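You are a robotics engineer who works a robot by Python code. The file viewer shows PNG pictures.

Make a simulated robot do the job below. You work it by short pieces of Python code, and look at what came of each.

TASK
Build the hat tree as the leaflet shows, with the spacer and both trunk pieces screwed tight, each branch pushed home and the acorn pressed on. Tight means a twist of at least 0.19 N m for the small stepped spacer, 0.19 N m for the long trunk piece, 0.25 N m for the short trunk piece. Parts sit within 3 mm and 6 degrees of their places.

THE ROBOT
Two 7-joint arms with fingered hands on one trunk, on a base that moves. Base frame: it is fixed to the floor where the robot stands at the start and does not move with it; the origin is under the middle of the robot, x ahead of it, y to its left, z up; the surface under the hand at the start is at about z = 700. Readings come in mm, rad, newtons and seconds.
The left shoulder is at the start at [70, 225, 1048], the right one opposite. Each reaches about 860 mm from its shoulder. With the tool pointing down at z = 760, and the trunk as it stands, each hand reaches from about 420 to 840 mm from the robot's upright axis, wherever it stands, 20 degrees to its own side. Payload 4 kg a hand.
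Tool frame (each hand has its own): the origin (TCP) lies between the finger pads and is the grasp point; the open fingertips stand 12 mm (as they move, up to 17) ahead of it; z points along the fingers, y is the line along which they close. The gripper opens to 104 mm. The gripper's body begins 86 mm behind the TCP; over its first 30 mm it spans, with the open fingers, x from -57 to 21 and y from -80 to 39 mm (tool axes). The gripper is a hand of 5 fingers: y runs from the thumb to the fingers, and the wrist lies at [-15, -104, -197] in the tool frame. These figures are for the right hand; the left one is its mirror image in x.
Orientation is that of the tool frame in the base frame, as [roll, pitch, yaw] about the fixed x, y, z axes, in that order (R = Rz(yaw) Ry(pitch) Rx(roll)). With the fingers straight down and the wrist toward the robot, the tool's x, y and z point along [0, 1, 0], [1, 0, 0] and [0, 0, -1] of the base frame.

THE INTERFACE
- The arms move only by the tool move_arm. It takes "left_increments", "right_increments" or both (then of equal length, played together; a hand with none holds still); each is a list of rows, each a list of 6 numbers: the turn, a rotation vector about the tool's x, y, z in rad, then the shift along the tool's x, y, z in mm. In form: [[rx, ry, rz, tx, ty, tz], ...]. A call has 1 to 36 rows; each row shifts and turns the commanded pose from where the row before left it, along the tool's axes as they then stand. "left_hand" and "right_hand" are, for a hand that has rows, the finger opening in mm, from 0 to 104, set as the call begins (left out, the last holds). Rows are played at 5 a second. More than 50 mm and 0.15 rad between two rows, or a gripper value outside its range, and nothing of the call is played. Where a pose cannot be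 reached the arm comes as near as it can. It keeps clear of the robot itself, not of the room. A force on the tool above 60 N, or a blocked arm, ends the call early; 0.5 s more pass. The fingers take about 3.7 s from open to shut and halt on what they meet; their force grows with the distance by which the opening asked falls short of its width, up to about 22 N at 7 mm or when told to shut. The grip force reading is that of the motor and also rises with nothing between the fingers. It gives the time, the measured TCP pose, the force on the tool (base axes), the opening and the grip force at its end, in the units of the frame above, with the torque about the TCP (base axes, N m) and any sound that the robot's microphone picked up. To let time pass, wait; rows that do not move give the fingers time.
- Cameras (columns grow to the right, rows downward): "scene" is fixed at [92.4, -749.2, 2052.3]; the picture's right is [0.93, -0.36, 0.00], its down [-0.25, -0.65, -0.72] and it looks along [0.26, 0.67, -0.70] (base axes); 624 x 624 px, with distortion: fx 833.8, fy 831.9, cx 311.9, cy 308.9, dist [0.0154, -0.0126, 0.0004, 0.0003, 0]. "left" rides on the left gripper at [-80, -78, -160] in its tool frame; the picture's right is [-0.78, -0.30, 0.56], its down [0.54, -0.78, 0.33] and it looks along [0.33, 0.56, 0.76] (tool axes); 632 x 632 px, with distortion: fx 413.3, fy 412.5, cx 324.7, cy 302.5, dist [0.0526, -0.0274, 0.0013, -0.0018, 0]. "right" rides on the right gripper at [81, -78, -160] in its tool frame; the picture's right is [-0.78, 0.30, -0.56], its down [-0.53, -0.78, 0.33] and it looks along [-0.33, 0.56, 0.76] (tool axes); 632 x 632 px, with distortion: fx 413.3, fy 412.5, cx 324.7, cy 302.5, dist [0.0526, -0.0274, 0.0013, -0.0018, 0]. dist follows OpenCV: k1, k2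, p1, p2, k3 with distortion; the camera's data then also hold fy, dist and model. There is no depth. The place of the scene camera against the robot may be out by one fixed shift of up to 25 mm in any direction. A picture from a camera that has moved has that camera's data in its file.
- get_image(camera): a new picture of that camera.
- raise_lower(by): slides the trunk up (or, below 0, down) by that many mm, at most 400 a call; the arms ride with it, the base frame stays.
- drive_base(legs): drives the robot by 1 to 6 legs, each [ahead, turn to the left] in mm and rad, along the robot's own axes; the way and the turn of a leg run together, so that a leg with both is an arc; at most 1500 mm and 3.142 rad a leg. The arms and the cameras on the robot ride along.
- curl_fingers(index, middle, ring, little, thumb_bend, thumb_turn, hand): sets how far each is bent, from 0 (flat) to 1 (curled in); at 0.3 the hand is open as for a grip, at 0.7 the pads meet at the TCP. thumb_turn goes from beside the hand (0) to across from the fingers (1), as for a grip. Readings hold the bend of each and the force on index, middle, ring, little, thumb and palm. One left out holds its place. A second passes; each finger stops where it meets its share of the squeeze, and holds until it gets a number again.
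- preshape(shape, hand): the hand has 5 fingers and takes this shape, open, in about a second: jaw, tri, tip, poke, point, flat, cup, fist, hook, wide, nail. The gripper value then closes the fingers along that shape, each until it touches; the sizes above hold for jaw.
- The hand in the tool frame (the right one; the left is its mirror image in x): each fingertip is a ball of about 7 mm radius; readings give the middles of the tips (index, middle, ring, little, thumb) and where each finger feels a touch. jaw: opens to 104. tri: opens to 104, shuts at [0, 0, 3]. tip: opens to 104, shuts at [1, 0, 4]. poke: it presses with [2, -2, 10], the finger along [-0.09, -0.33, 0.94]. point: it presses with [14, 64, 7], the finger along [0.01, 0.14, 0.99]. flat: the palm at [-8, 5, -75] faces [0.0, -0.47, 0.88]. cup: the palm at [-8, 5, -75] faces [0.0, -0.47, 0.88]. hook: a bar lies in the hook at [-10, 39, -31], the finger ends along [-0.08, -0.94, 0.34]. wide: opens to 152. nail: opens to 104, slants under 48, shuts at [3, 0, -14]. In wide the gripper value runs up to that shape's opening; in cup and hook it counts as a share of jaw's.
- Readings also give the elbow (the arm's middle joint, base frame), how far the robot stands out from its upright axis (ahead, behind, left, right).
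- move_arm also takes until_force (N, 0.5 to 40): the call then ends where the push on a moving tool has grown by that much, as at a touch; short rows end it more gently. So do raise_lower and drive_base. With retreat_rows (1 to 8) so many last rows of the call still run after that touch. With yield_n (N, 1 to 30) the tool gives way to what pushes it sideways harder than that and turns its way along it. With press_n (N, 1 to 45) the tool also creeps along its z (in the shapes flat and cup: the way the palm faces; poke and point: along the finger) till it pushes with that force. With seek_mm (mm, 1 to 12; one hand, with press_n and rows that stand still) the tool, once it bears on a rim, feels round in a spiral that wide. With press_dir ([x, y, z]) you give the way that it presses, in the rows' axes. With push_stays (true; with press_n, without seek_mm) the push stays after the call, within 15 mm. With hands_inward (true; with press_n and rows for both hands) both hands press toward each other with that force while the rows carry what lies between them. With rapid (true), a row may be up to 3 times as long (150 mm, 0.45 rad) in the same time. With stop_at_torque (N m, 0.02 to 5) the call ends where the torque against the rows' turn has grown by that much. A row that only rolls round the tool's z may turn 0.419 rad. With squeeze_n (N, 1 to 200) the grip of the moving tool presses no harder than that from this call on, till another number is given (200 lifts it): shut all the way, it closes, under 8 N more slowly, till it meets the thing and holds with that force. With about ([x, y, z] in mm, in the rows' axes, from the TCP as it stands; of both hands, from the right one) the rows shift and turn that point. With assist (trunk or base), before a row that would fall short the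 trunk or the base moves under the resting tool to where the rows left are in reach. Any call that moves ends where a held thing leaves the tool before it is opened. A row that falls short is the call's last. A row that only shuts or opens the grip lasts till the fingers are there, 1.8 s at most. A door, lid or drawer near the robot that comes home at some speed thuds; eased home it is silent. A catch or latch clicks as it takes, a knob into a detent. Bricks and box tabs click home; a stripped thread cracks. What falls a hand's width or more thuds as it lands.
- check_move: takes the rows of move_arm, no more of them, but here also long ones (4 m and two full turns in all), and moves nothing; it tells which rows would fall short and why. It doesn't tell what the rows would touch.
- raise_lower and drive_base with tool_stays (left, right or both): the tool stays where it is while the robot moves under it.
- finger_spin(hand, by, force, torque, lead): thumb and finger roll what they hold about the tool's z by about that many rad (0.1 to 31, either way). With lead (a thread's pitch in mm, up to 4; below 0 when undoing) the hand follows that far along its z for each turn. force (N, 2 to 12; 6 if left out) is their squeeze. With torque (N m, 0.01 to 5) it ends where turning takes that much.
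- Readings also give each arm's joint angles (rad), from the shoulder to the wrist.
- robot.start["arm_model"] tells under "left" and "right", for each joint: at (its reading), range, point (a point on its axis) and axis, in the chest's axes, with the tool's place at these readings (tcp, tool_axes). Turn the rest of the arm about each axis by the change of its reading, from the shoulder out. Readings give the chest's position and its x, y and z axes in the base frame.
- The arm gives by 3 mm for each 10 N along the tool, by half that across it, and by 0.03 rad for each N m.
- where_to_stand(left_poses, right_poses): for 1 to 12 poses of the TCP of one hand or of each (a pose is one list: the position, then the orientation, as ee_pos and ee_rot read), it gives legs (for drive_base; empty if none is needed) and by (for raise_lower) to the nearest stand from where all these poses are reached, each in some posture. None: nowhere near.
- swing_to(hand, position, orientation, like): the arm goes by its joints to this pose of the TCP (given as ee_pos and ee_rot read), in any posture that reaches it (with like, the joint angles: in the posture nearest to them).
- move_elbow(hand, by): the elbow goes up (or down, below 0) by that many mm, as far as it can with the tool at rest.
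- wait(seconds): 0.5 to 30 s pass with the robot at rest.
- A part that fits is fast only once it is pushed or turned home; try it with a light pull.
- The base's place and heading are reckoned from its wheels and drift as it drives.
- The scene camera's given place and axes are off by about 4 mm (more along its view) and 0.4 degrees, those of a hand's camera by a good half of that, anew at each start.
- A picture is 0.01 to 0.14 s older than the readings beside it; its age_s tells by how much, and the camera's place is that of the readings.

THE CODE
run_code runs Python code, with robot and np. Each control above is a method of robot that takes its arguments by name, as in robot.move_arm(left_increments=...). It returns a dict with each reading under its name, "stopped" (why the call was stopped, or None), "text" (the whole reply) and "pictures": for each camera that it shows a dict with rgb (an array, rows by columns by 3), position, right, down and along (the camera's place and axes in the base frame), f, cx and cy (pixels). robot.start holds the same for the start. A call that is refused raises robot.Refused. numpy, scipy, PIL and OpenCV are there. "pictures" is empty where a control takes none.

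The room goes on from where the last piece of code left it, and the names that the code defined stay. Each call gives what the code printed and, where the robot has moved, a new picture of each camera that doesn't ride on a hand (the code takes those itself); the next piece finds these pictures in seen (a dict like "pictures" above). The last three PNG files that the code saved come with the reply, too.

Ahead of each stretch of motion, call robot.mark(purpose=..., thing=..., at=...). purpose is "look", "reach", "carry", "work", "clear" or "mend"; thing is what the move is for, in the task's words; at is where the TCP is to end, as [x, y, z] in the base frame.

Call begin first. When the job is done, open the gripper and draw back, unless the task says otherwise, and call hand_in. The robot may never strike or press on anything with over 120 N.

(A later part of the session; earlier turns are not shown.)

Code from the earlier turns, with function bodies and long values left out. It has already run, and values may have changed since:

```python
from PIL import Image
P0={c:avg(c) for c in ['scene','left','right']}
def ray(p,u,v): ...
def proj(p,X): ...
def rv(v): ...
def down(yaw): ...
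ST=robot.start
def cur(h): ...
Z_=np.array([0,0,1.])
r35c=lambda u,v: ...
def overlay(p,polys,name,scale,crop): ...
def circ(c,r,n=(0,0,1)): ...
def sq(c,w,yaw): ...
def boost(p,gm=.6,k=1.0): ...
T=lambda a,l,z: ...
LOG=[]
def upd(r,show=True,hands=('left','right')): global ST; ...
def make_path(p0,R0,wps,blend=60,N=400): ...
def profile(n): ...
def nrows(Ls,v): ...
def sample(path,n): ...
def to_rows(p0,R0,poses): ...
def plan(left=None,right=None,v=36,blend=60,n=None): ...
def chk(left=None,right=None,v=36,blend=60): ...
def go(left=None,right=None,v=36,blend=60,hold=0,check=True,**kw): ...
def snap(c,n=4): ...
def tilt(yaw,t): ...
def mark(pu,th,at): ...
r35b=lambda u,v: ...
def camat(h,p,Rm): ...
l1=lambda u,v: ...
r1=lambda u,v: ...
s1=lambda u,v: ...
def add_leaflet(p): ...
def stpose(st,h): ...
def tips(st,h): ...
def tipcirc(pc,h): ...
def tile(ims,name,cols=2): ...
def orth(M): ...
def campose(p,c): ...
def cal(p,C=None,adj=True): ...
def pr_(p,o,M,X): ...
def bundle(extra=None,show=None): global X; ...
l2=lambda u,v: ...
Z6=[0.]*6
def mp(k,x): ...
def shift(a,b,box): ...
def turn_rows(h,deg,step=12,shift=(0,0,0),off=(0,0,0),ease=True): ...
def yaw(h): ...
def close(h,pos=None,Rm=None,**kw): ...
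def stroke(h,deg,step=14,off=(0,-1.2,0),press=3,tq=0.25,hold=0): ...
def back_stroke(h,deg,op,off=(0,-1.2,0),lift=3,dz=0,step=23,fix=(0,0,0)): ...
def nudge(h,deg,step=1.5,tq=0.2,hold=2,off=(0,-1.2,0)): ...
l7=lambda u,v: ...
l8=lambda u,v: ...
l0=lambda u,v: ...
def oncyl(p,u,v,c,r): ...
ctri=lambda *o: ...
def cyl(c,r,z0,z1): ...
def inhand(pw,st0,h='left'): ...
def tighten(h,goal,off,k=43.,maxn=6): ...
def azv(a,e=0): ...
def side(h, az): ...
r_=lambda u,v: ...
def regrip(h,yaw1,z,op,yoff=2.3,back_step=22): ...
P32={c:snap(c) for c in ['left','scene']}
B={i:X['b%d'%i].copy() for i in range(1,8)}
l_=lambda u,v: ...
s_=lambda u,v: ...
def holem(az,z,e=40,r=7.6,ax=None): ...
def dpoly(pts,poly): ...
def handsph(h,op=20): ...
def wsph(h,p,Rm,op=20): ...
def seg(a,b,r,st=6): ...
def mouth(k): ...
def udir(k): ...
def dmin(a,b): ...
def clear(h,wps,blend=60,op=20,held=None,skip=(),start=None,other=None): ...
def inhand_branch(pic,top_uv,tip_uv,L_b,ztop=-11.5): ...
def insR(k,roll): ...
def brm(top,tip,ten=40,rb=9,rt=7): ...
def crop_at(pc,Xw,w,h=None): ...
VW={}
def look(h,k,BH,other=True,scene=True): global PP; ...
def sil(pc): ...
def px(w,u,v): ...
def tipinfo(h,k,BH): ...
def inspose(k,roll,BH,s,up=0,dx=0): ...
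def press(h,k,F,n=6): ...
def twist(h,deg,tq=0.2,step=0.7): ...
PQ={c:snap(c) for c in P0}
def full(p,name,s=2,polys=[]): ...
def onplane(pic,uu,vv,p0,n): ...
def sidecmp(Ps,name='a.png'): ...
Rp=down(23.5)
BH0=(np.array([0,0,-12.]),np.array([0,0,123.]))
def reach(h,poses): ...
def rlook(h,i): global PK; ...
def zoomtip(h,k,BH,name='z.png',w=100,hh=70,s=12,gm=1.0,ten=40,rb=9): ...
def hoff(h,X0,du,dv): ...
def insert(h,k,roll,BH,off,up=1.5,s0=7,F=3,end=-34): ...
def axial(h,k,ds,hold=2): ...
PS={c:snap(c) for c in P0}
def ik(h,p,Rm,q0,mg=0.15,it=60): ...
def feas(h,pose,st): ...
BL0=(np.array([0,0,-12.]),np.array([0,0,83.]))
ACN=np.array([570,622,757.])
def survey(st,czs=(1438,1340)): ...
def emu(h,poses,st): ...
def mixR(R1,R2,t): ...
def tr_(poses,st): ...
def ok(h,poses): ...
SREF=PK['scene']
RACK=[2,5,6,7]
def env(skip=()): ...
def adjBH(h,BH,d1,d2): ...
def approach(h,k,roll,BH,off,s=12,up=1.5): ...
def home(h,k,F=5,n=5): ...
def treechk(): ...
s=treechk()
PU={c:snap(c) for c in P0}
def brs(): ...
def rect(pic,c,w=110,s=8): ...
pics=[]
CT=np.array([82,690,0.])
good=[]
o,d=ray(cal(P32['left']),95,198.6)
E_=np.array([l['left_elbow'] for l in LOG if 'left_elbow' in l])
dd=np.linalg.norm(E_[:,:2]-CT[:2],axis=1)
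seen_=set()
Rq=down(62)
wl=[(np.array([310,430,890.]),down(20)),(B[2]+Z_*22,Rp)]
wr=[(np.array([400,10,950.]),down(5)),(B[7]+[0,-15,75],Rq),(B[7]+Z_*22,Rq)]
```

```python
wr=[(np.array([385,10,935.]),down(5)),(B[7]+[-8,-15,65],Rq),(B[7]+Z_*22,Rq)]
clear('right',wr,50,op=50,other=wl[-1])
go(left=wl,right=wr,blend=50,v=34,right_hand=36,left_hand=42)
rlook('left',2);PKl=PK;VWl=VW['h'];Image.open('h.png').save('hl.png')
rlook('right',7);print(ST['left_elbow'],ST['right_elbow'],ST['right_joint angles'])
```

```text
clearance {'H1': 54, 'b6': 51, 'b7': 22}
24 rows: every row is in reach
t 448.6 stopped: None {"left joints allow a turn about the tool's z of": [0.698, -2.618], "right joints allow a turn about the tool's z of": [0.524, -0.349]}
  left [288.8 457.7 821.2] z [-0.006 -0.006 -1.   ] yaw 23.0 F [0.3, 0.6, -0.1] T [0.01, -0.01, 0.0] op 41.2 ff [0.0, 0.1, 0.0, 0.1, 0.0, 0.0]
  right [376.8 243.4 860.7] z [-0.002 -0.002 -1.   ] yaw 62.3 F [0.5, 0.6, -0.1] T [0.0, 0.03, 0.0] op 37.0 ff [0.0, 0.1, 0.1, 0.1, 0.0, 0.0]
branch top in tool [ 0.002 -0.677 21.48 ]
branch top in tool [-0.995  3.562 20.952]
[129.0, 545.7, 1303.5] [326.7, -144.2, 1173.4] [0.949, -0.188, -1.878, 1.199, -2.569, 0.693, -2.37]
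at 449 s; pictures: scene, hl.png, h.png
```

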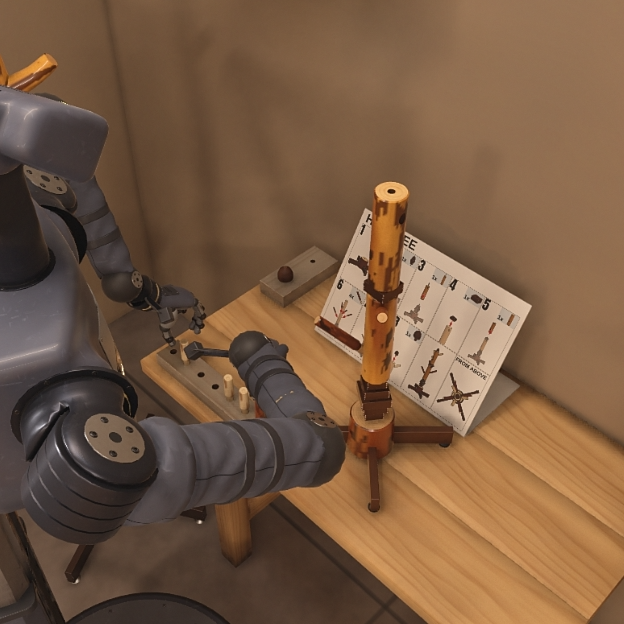

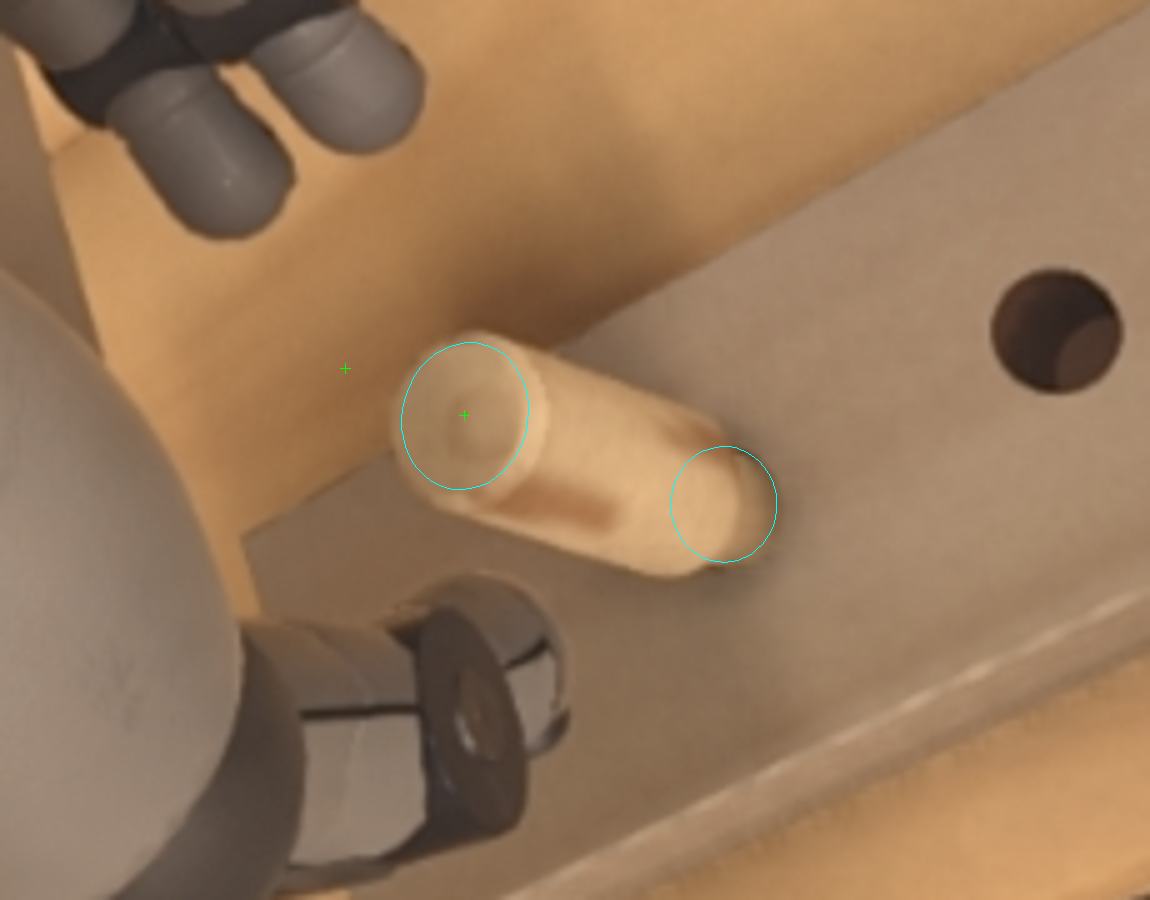

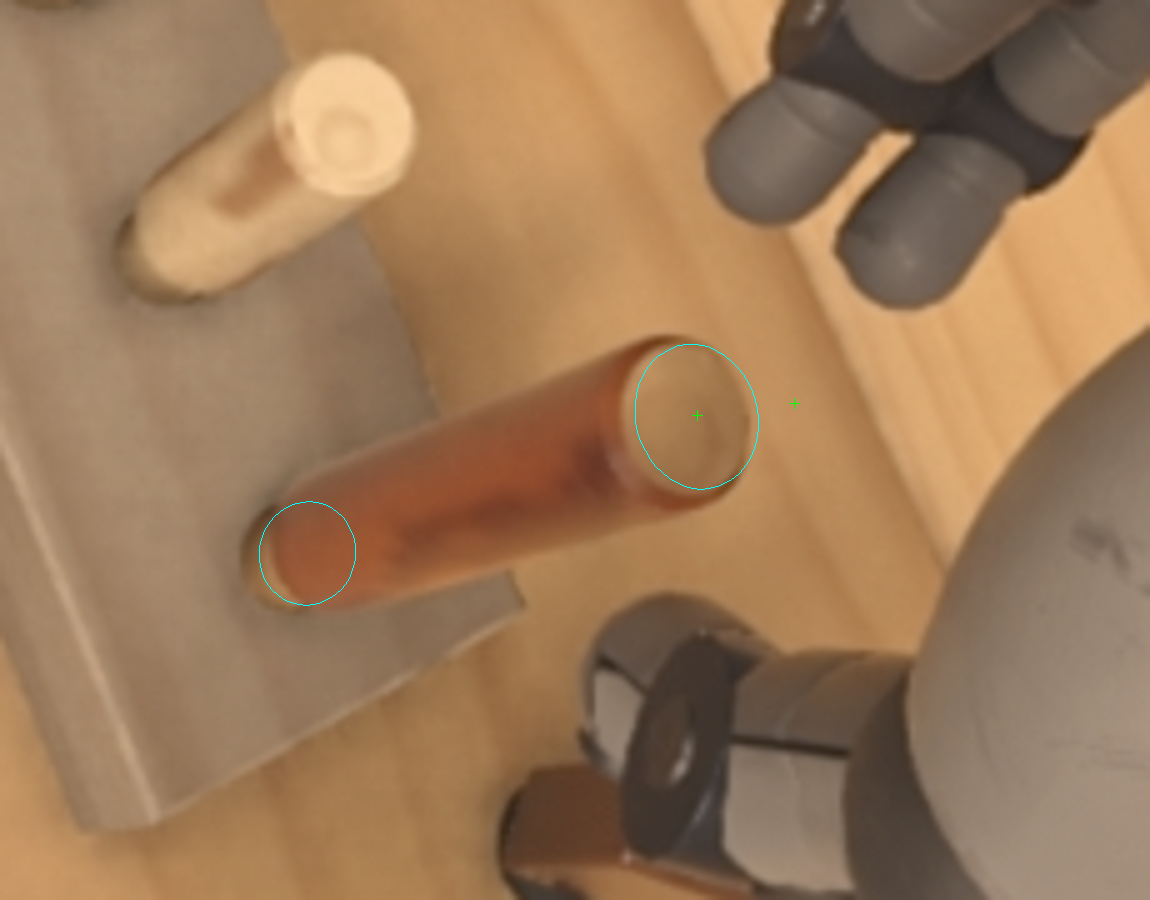

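```python
o7=onplane(PK['right'],*px('h',690,418)[1:],B[7],Z_)-B[7];print(o7)
go(left=[(B[2]+Z_*6,Rp),(B[2]-Z_*12,Rp)],right=[(B[7]+o7+Z_*6,Rq),(B[7]+o7-Z_*12,Rq)],v=9,blend=6)
rlook('left',2);VWl=VW['h'];a=Image.open('h.png').copy()
rlook('right',7);tile([a.crop((200,150,800,750)),Image.open('h.png').crop((400,150,1000,750))],'h.png',2)
```

```text
[-0.944 -0.225  0.   ]
5 rows: every row is in reach
t 450.0 stopped: None {"left joints allow a turn about the tool's z of": [0.873, -2.967], "right joints allow a turn about the tool's z of": [0.175, -0.175]}
  left [288.3 457.3 787. ] z [-0.001  0.004 -1.   ] yaw 23.7 F [-1.1, -0.7, -0.1] T [0.01, 0.02, 0.02] op 41.2 ff [0.0, 0.1, 0.0, 0.0, 0.0, 0.0]
  right [379.2 249.  827.6] z [-0.    -0.001 -1.   ] yaw 61.7 F [0.0, 0.4, 0.6] T [0.02, 0.01, 0.01] op 37.0 ff [0.1, 0.0, 0.0, 0.1, 0.1, 0.1]
branch top in tool [  0.164  -0.214 -12.725]
branch top in tool [ -1.475  -2.558 -12.137]
at 450 s; pictures: scene, h.png
```

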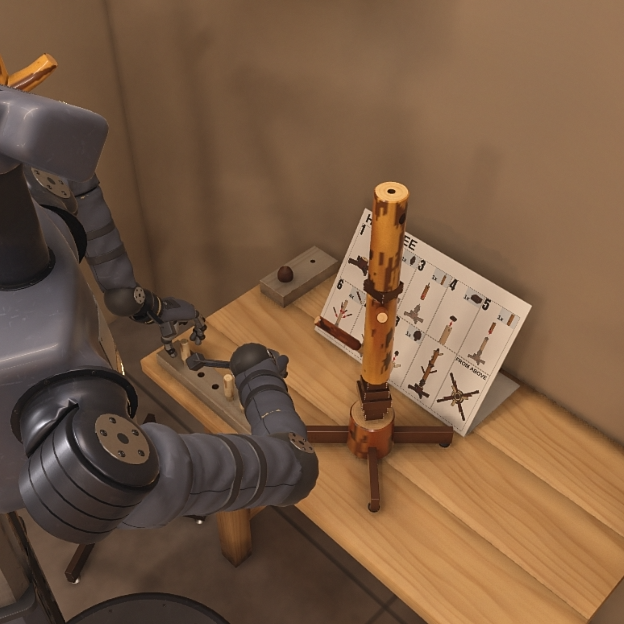

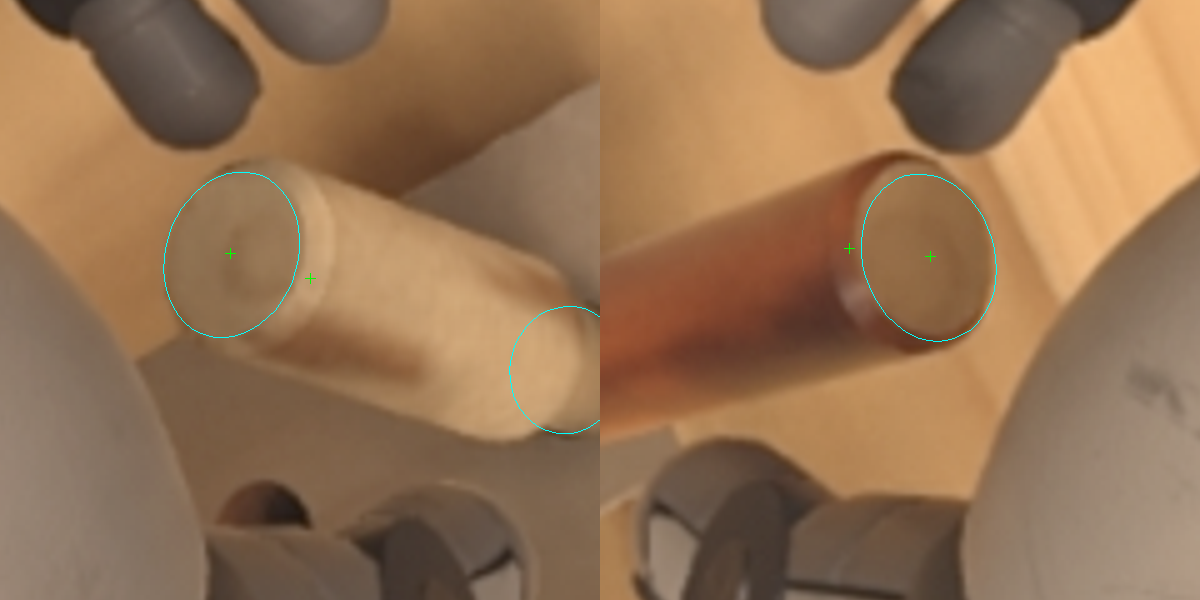

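```python
upd(robot.move_arm(left_increments=[Z6,Z6],right_increments=[[0,0,0,-1.0,-1.5,0],Z6],left_hand=0,right_hand=0,squeeze_n=11))
if min(ST['left_finger forces'][4],ST['right_finger forces'][4])<5: upd(robot.move_arm(left_increments=[Z6]*4,right_increments=[Z6]*4))
print(ST['left_fingertips'],ST['right_fingertips'])
RACK[:]=[5,6]
pl,Rl=cur('left');pr,Rr=cur('right')
LW=(np.array([440,440,1000.]),down(10));RW=(np.array([500,-200,1040.]),down(-5))
wl=[(pl+Z_*75,Rl),LW];wr=[(pr+Z_*65,Rr),(np.array([385,10,935.]),down(5)),RW]
clear('left',wl,30,held=BL0);clear('right',wr,[25,60],held=BH0)
chk(left=wl,right=wr,blend=[25,60])
sx=(135,10,8.6,1365)
for ro in (115,130,145):
    a=inspose('H2',ro,BH0,32);print(ro,ok('right',wr+tr_([inspose('H2',ro,BH0,60,0,30),a,inspose('H2',ro,BH0,-35)],sx)));clear('right',[inspose('H2',ro,BH0,-35)],start=a,op=38)
for ro in (-80,-100,-120,-140):
    a=inspose('S2',ro,BL0,30);print(ro,ok('left',wl+tr_([inspose('S2',ro,BL0,60),a,inspose('S2',ro,BL0,-35)],sx)));clear('left',[inspose('S2',ro,BL0,-35)],start=a,op=38)
```

```text
t 450.9 stopped: None {"left joints allow a turn about the tool's z of": [0.873, -2.967], "right joints allow a turn about the tool's z of": [0.175, -0.175]}
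  left [288.1 457.3 787.1] z [-0.001  0.005 -1.   ] yaw 23.7 F [-0.1, -1.3, 1.2] T [0.03, -0.01, 0.01] op 22.9 ff [0.0, 0.0, 0.0, 0.0, 0.0, 0.1]
  right [378.2 247.5 826.9] z [-0.    -0.001 -1.   ] yaw 61.7 F [0.0, -0.2, 0.3] T [0.0, -0.03, 0.03] op 20.6 ff [0.0, 0.0, 0.1, 0.1, 0.0, 0.0]
t 452.4 stopped: None {'left_mean force': [0.17, 0.2, 0.13], 'left_touch': [[-5.3, 6.9, 3.9], [6.7, 7.0, 3.3], None, None, [0.1, -8.9, 2.9]], 'right_mean force': [0.0, -0.01, 0.19], 'right_touch': [[4.1, 4.4, 3.4], [-7.4, 8.1, 4.0], None, None, [-1.3, -9.3, 2.6]], "left joints allow a turn about the tool's z of": [0.873, -2.967], "right joints allow a turn about the tool's z of": [0.175, -0.175]}
  left [287.9 456.8 786.7] z [-0.001  0.005 -1.   ] yaw 23.7 F [0.4, 0.5, -0.5] T [0.01, 0.0, 0.0] op 11.1 ff [3.3, 4.8, 0.0, 0.0, 7.1, 0.1]
  right [378.4 247.5 826.8] z [-0.    -0.001 -1.   ] yaw 61.6 F [0.5, -0.2, 0.2] T [0.0, -0.01, 0.01] op 10.5 ff [3.1, 4.9, 0.0, 0.1, 6.4, 0.0]
[[-7.9, 11.0, 3.8], [9.1, 11.7, 3.9], [24.5, -7.8, -63.0], [35.7, -8.2, -68.0], [0.0, -15.4, 3.5]] [[9.8, 8.2, 4.2], [-9.4, 12.7, 3.8], [-23.9, -7.3, -62.6], [-36.5, -8.5, -69.1], [-0.3, -14.1, 2.5]]
clearance {}
clearance {'H1': 53, 'b5': 61, 'b6': 23, 'B-b6': 26}
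21 rows: every row is in reach
115 OK
clearance {'trunk': 53, 'collar': 62, 'H4': 68}
130 OK
clearance {'trunk': 48, 'collar': 55, 'H4': 63}
145 OK
clearance {'trunk': 44, 'collar': 50, 'H4': 61}
-80 OK
clearance {'trunk': 23, 'rim': 34}
-100 OK
clearance {'trunk': 29, 'rim': 42}
-120 OK
clearance {'trunk': 23, 'rim': 33}
-140 OK
clearance {'trunk': 16, 'rim': 25}
at 452 s; pictures: scene
```

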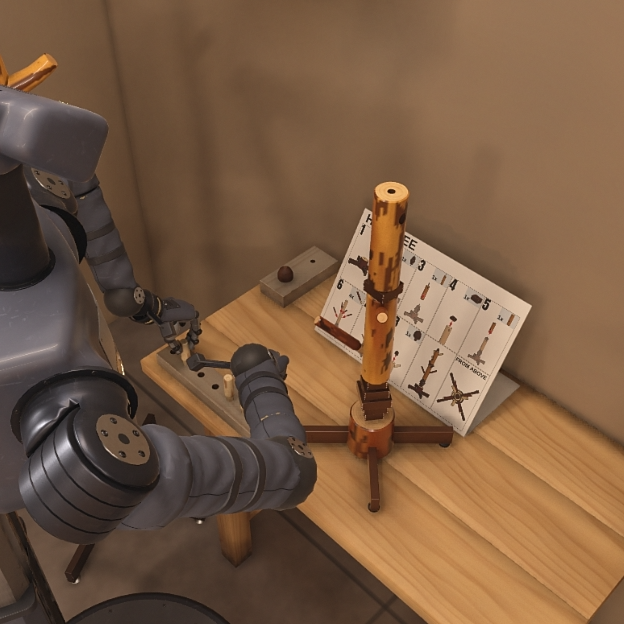

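```python
wr=[(pr+Z_*76,Rr),(np.array([385,10,935.]),down(5)),RW]
mark('carry','dark branch',inspose('H2',130,BH0,-30)[0])
go(left=wl,right=wr,blend=[25,60],v=30)
print(ST['left_elbow'],ST['right_elbow'],ST['stands out'])
s=treechk();PV={c:snap(c) for c in P0}
full(PV['left'],'a.png',1.5,brs());full(PV['right'],'b.png',1.5,brs())
for f in (0.33,0.66,1):
    Q=rv([0,0,.15*f]);d=np.array([135*f,10*f*f,0])
    for h in ('left','right'):
        p,Rm=cur(h);print(f,h,'elbow',Q@ST[h+'_elbow']+d,end=' ');clear(h,[(Q@p+d+.01,Q@Rm)],start=(Q@p+d,Q@Rm),held=BH0)
```

```text
25 rows: every row is in reach
t 458.0 stopped: None {'left_touch': [[-4.9, 7.2, 3.9], [7.5, 7.4, 3.1], None, None, [1.3, -8.7, 3.5]], 'right_touch': [[4.0, 5.4, 4.1], [-6.8, 8.8, 4.0], None, None, [-1.1, -9.7, 2.6]], "left joints allow a turn about the tool's z of": [0.175, -2.269], "right joints allow a turn about the tool's z of": [5.236, -0.873]}
  left [ 439.6  440.4 1002. ] z [ 0.004  0.001 -1.   ] yaw 10.3 F [0.6, 0.0, 0.7] T [-0.01, 0.03, -0.03] op 9.9 ff [4.3, 6.8, 0.0, 0.0, 9.8, 0.1]
  right [ 503.8 -203.3 1041.6] z [-0.001  0.002 -1.   ] yaw -4.7 F [0.2, -0.2, -0.7] T [-0.03, 0.0, -0.03] op 10.0 ff [3.3, 6.1, 0.0, 0.0, 6.7, 0.0]
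[90.4, 557.4, 1351.9] [271.6, -482.1, 1317.4] [555.0, 270.0, 619.0, 549.0]
Traceback (most recent call last):
  File "code141", line 5, in <module>
    s=treechk();PV={c:snap(c) for c in P0}
  File "code124", line 4, in treechk
    s=snap('scene');print('top',shift(SREF,s,(378,182,404,200))[0],'short',shift(SREF,s,(374,232,398,275))[0],'long',shift(SREF,s,(366,352,390,378))[0],'foot',shift(SREF,s,(366,495,384,514))[0],shift(SREF,s,(284,420,304,448))[0]);return s
                                                                                                                                                               ~~~~~^^^^^^^^^^^^^^^^^^^^^^^^^^
  File "code25", line 5, in shift
    cc,w=cv2.findTransformECC(A,B,np.eye(2,3,dtype='f4'),cv2.MOTION_TRANSLATION,(3,100,1e-6),None,3);return w[:,2],round(cc,3)
         ~~~~~~~~~~~~~~~~~~~~^^^^^^^^^^^^^^^^^^^^^^^^^^^^^^^^^^^^^^^^^^^^^^^^^^^^^^^^^^^^^^^^^^^^^^^
cv2.error: OpenCV(4.12.0) /io/opencv/modules/video/src/ecc.cpp:574: error: (-7:Iterations do not converge) NaN encountered. in function 'findTransformECC'
at 458 s; pictures: scene
```

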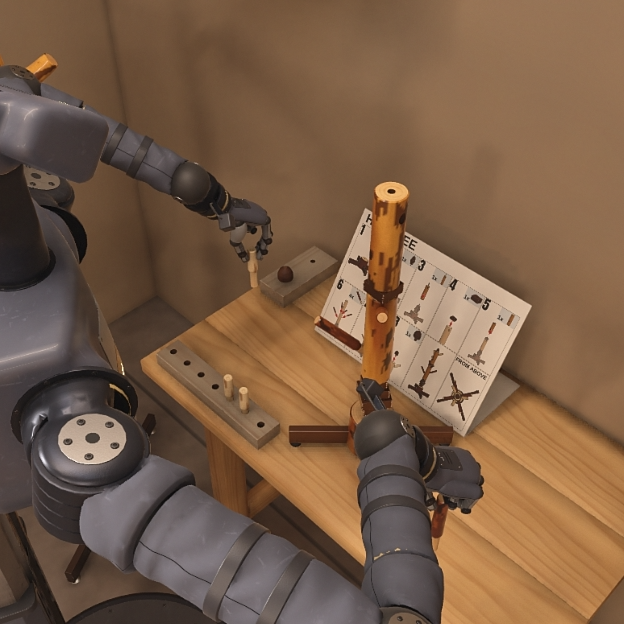

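```python
def sh(a,b,bx):
    try:
        v,c=shift(a,b,bx);return np.round(v,2) if c>.9 else 'hidden'
    except Exception: return 'hidden'
def treechk():
    s=snap('scene');print('top',sh(SREF,s,(378,182,404,200)),'short',sh(SREF,s,(374,232,398,275)),'long',sh(SREF,s,(366,345,388,374)),'foot',sh(SREF,s,(366,495,384,514)),sh(SREF,s,(284,420,304,448)));return s
s=treechk();PV={c:snap(c) for c in P0}
full(PV['left'],'a.png',1.5);full(PV['right'],'b.png',1.5)
for f in (0.33,0.66,1):
    Q=rv([0,0,.07*f]);d=np.array([142*f,5*f*f,0])
    for h in ('left','right'):
        p,Rm=cur(h);print(f,h,'elbow',Q@ST[h+'_elbow']+d,end=' ');clear(h,[(Q@p+d+.01,Q@Rm)],start=(Q@p+d,Q@Rm),held=BH0)
sx=(142,5,4,1365)
for ro in (115,130,145):
    a=inspose('H2',ro,BH0,32);print(ro,ok('right',tr_([inspose('H2',ro,BH0,55,0,30),a,inspose('H2',ro,BH0,-35)],sx)),feas('right',a,sx))
for ro in (-80,-100,-120):
    a=inspose('S2',ro,BL0,30);print(ro,ok('left',tr_([inspose('S2',ro,BL0,60),a,inspose('S2',ro,BL0,-35)],sx)))
print('leg',onplane(s,237,557,Z_*0,Z_))
```

```text
top [0.01 0.03] short [0.   0.01] long [0.09 0.05] foot hidden [0.01 0.01]
0.33 left elbow [ 124.361  559.884 1351.9  ] clearance {}
0.33 right elbow [ 329.523 -475.153 1317.4  ] clearance {}
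0.66 left elbow [ 158.281  563.158 1351.9  ] clearance {}
0.66 right elbow [ 387.295 -466.864 1317.4  ] clearance {}
1 left elbow [ 193.192  567.358 1351.9  ] clearance {}
1 right elbow [ 446.654 -456.923 1317.4  ] clearance {}
115 OK [ 1.75   0.144 -2.385  1.029  0.009  0.878  2.852]
130 OK [ 1.404  0.287 -1.543  1.081 -1.17   1.123 -2.624]
145 OK [ 1.426  0.246 -1.53   1.078 -1.314  1.233 -2.314]
-80 OK
-100 OK
-120 OK
leg [334.401 397.799  -0.   ]
at 458 s; pictures: scene, a.png, b.png
```

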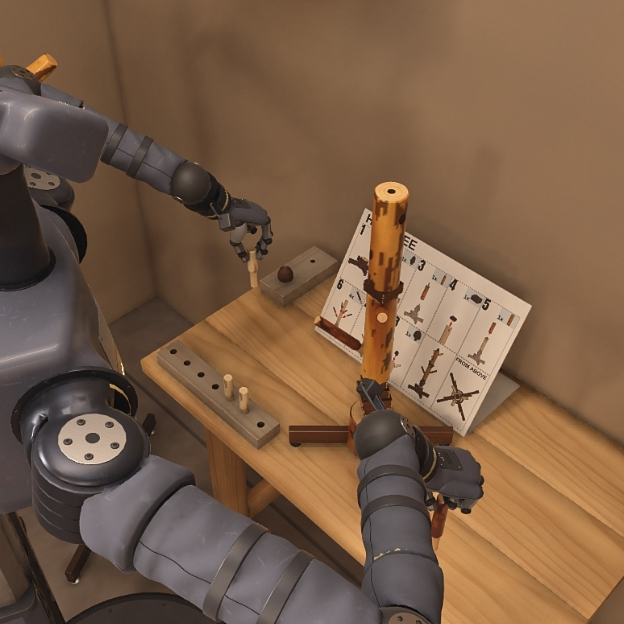

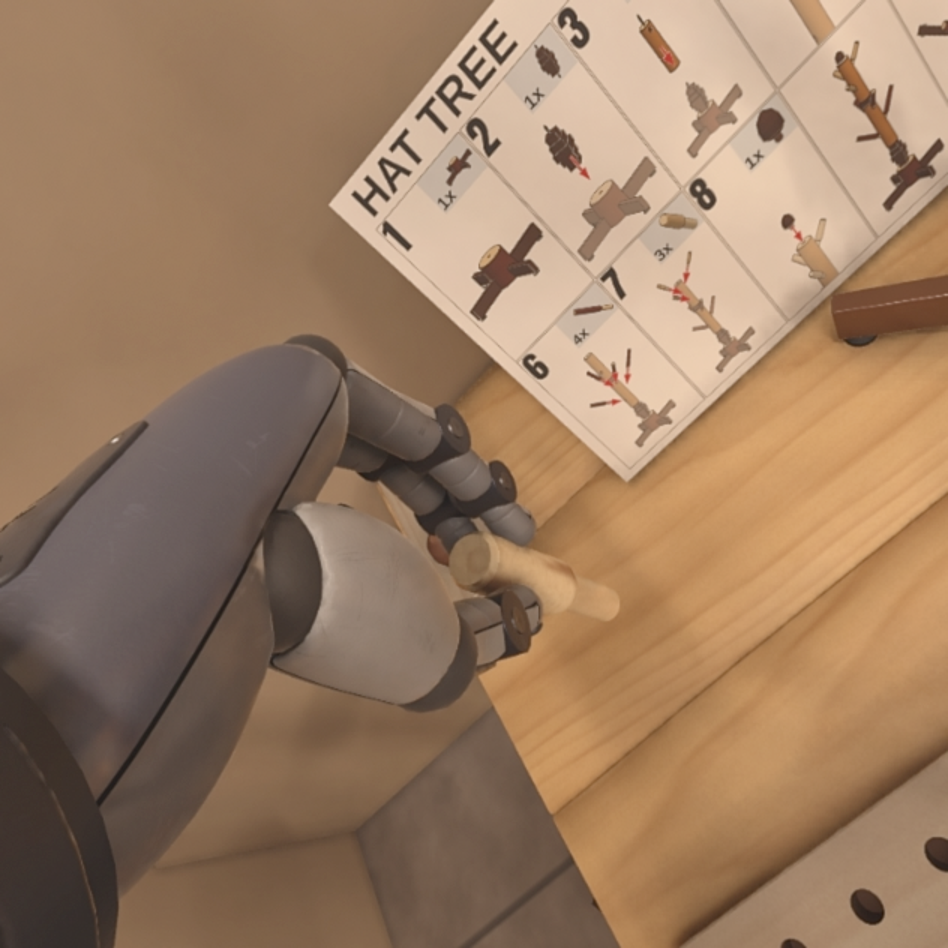

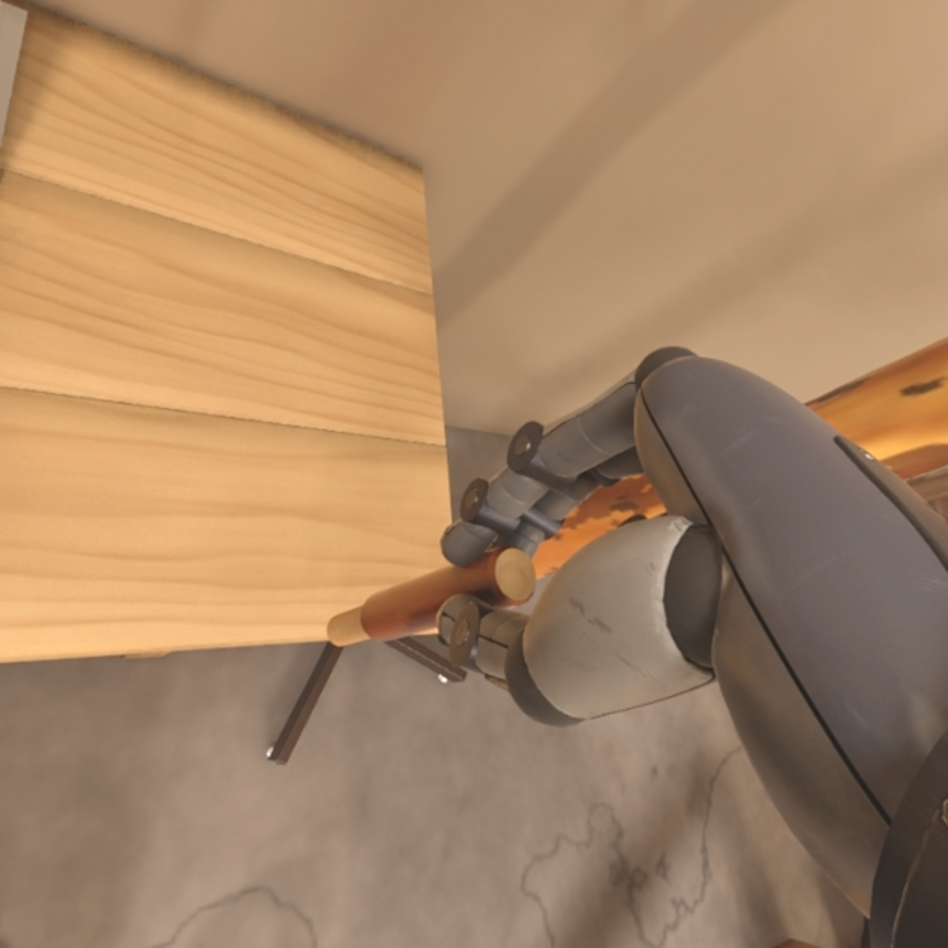

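```python
g1=onplane(PV['right'],180,502,Z_*5,Z_);g2=onplane(PV['right'],295.3,452,Z_*5,Z_);print(g1,g2,np.linalg.norm(g1-g2))
m_=(g1+g2)/2;n_=np.cross(g2-g1,Z_)/2;print(m_+n_,m_-n_,'leg',onplane(PV['right'],97,437,Z_*0,Z_))
CT2=max([m_+n_,m_-n_],key=lambda q:q[0])*[1,1,0]
m=[np.array([CT2+Z_*z for z in range(100,1000,50)])]
tile([full(PV['right'],None,1.3,m),full(PS['left'],None,1.3,m)],'a.png',2)
```

```text
[ 493.769 -464.503    5.   ] [ 712.013 -749.182    5.   ] 358.7093097846726
[ 460.552 -715.964    5.   ] [ 745.23 -497.72    5.  ] leg [ 574.479 -212.499    0.   ]
at 458 s; pictures: a.png
```

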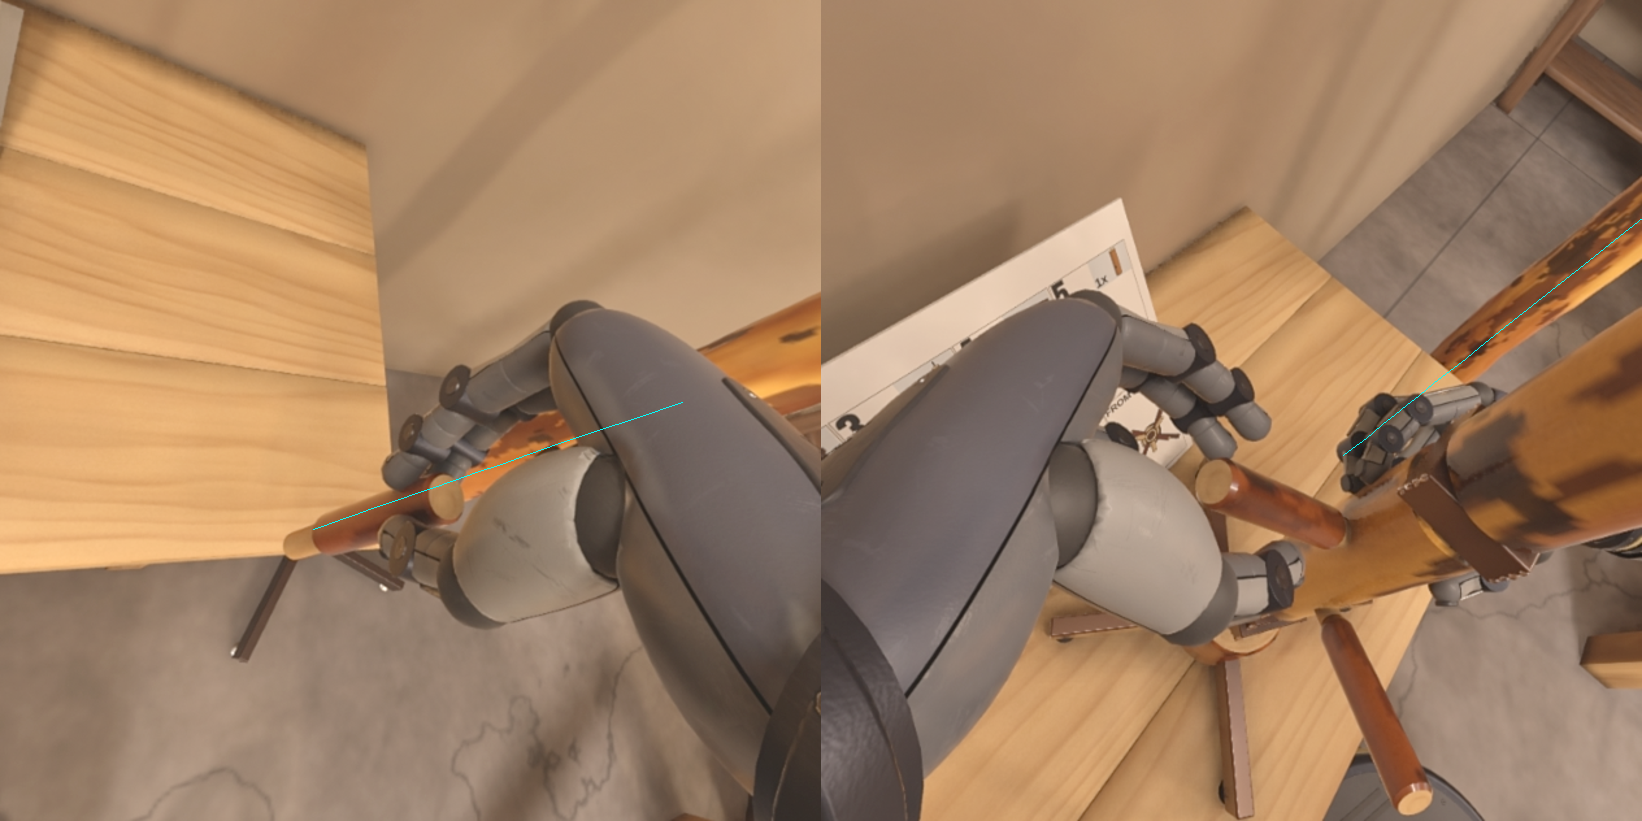

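```python
r=upd(robot.drive_base(legs=[[142,0.07]]));print(ST['robot x, y, heading'],ST['chest position'],ST['left_elbow'],ST['right_elbow'])
s=treechk();PW={c:snap(c) for c in P0}
full(PW['left'],'a.png',1.5,[ACN]);full(PW['right'],'b.png',1.5)
```

```text
t 459.8 stopped: None {'left_touch': [[-4.8, 6.8, 3.8], [7.2, 6.3, 4.1], None, None, [0.2, -8.7, 3.0]], 'right_touch': [[3.8, 5.1, 4.1], [-7.0, 7.8, 3.8], None, None, [-1.0, -8.9, 2.5]]}
  left [ 554.2  473.7 1000.8] z [ 0.002  0.002 -1.   ] yaw 14.2 F [0.2, -0.4, 0.1] T [0.01, 0.01, -0.01] op 9.9 ff [4.2, 6.8, 0.1, 0.0, 9.8, 0.0]
  right [ 660.1 -163.3 1040.8] z [-0.004  0.    -1.   ] yaw -0.8 F [-0.4, -0.6, -1.2] T [0.01, 0.0, 0.02] op 10.0 ff [3.2, 6.1, 0.1, 0.0, 6.7, 0.0]
[143.9, 7.0, 0.07] [145.7, 6.8, 1363.6] [198.1, 563.6, 1352.7] [450.4, -460.2, 1321.7]
top [0.01 0.03] short [ 0.03 -0.07] long [ 0.54 -0.11] foot hidden hidden
at 460 s; pictures: scene, a.png, b.png
```

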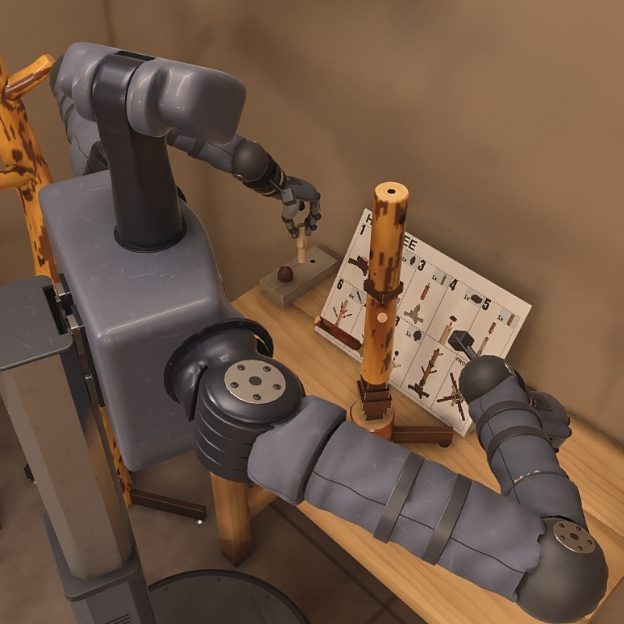

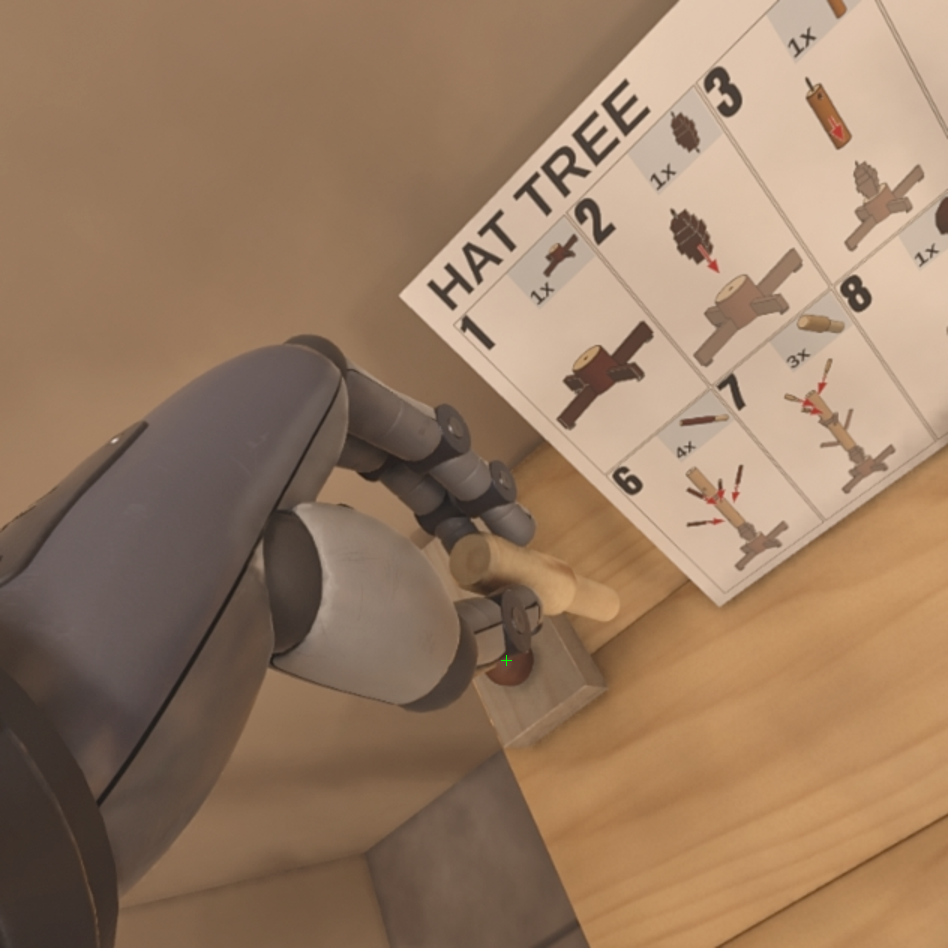

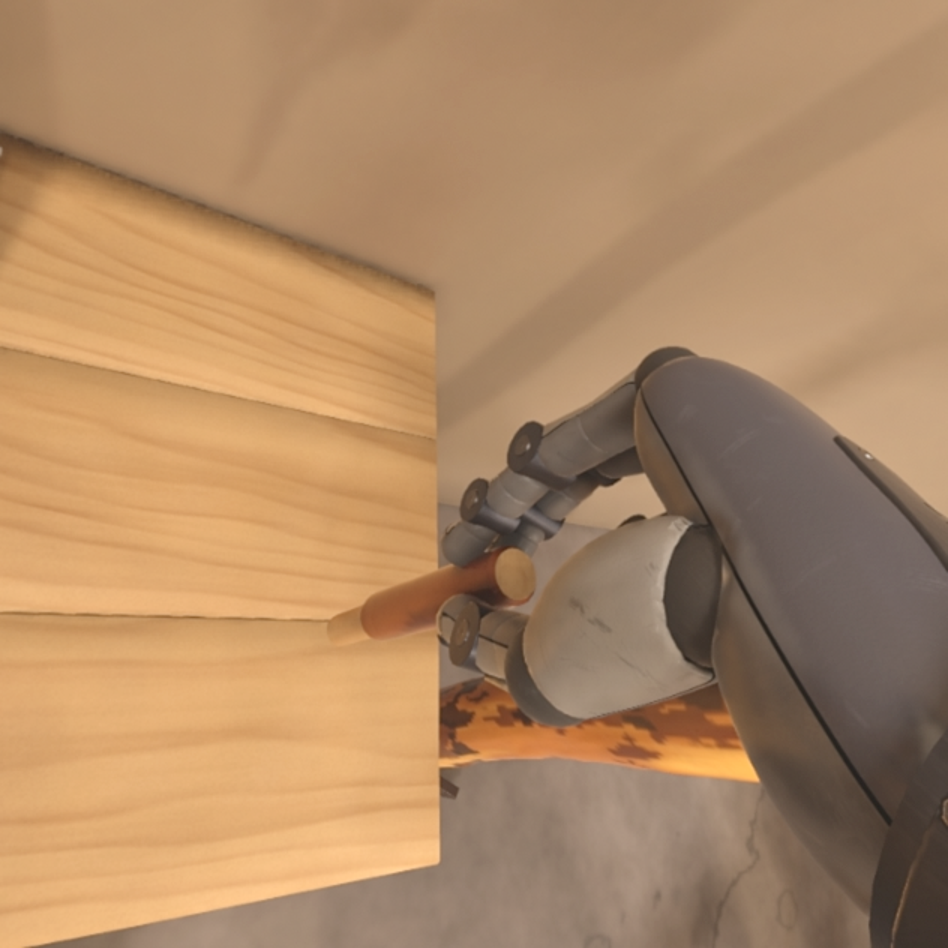

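```python
print(onplane(PV['right'],421/1.5,167/1.5,Z_*701,Z_),onplane(PW['right'],434/1.5,290/1.5,Z_*701,Z_))
print(onplane(PV['left'],628/1.5,480/1.5,Z_*702,Z_),onplane(PW['left'],722/1.5,605/1.5,Z_*702,Z_))
def treechk():
    s=snap('scene');print('top',sh(SREF,s,(378,182,404,200)),'short',sh(SREF,s,(374,232,398,275)),'H4end',sh(PU['scene'],s,(375,310,390,325)),'H1',sh(PU['scene'],s,(314,314,345,345)),'foot',sh(SREF,s,(366,495,384,514)),sh(SREF,s,(284,420,304,448)));return s
treechk()
k='H2';u=udir(k);roll=130;p,Rm=cur('right')
PP={'right':PW['right']}
BH=inhand_branch(PW['right'],(515/1.5-.17,574/1.5-.17),(342/1.5-.17,630/1.5-.17),135,-12.5);print(BH)
a=inspose(k,roll,BH,34)
wp=[inspose(k,roll,BH,58,0,35),a]
clear('right',wp,40,held=BH);chk(right=wp,blend=40)
```

```text
[1087.305 -171.16   701.   ] [1086.991 -172.761  701.   ]
[587.514 477.934 702.   ] [586.567 475.471 702.   ]
top [0.01 0.03] short [ 0.05 -0.06] H4end [ 0.   -0.07] H1 [0.04 0.  ] foot hidden hidden
(array([ -2.919,  -1.674, -12.5  ]), array([ -3.81 ,  -1.694, 122.497]))
clearance {'B-trunk': 22, 'B-collar': 68, 'B-H3': 47, 'B-H4': 63}
13 rows: every row is in reach
at 460 s; pictures: scene
```

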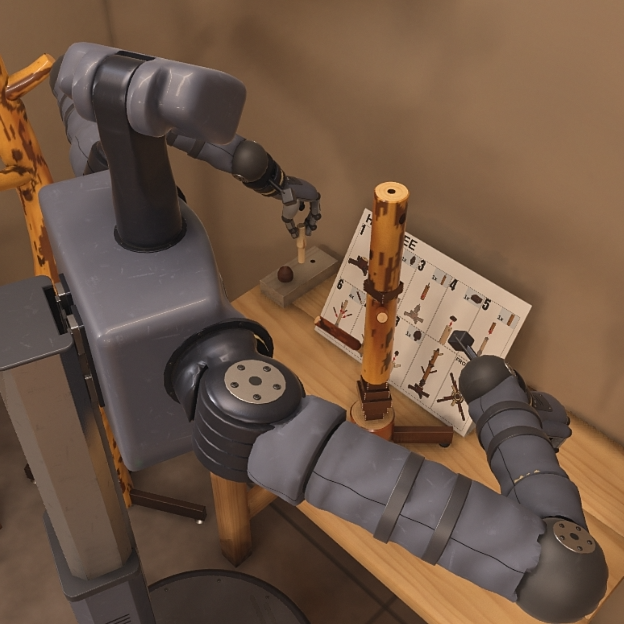

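```python
go(right=wp,blend=40,v=25)
print(ST['right_joint angles'],ST['right_elbow'])
look('right',k,BH,False,True);zoomtip('right',k,BH)
```

```text
17 rows: every row is in reach
t 463.7 stopped: None {'left_touch': [[-4.9, 7.0, 4.8], [7.1, 7.5, 3.6], None, None, [1.1, -9.8, 2.5]], 'right_touch': [[4.7, 5.5, 3.6], [-7.0, 8.7, 4.1], None, None, [-2.2, -9.3, 3.3]], "right joints allow a turn about the tool's z of": [1.222, -0.349]}
  right [ 702.1   89.5 1112.6] z [-0.681  0.343 -0.647] yaw 35.1 F [0.2, 0.7, -0.4] T [-0.02, -0.01, 0.03] op 10.6 ff [3.2, 6.3, 0.0, 0.1, 6.7, 0.1]
[1.344, 0.276, -1.422, 1.082, -1.278, 1.178, -2.594] [547.2, -263.9, 1297.3]
tip s=32.8 lateral [-0.074  0.771] dir [-0.002 -0.002]
at 464 s; pictures: scene, h.png, o.png, z.png
```

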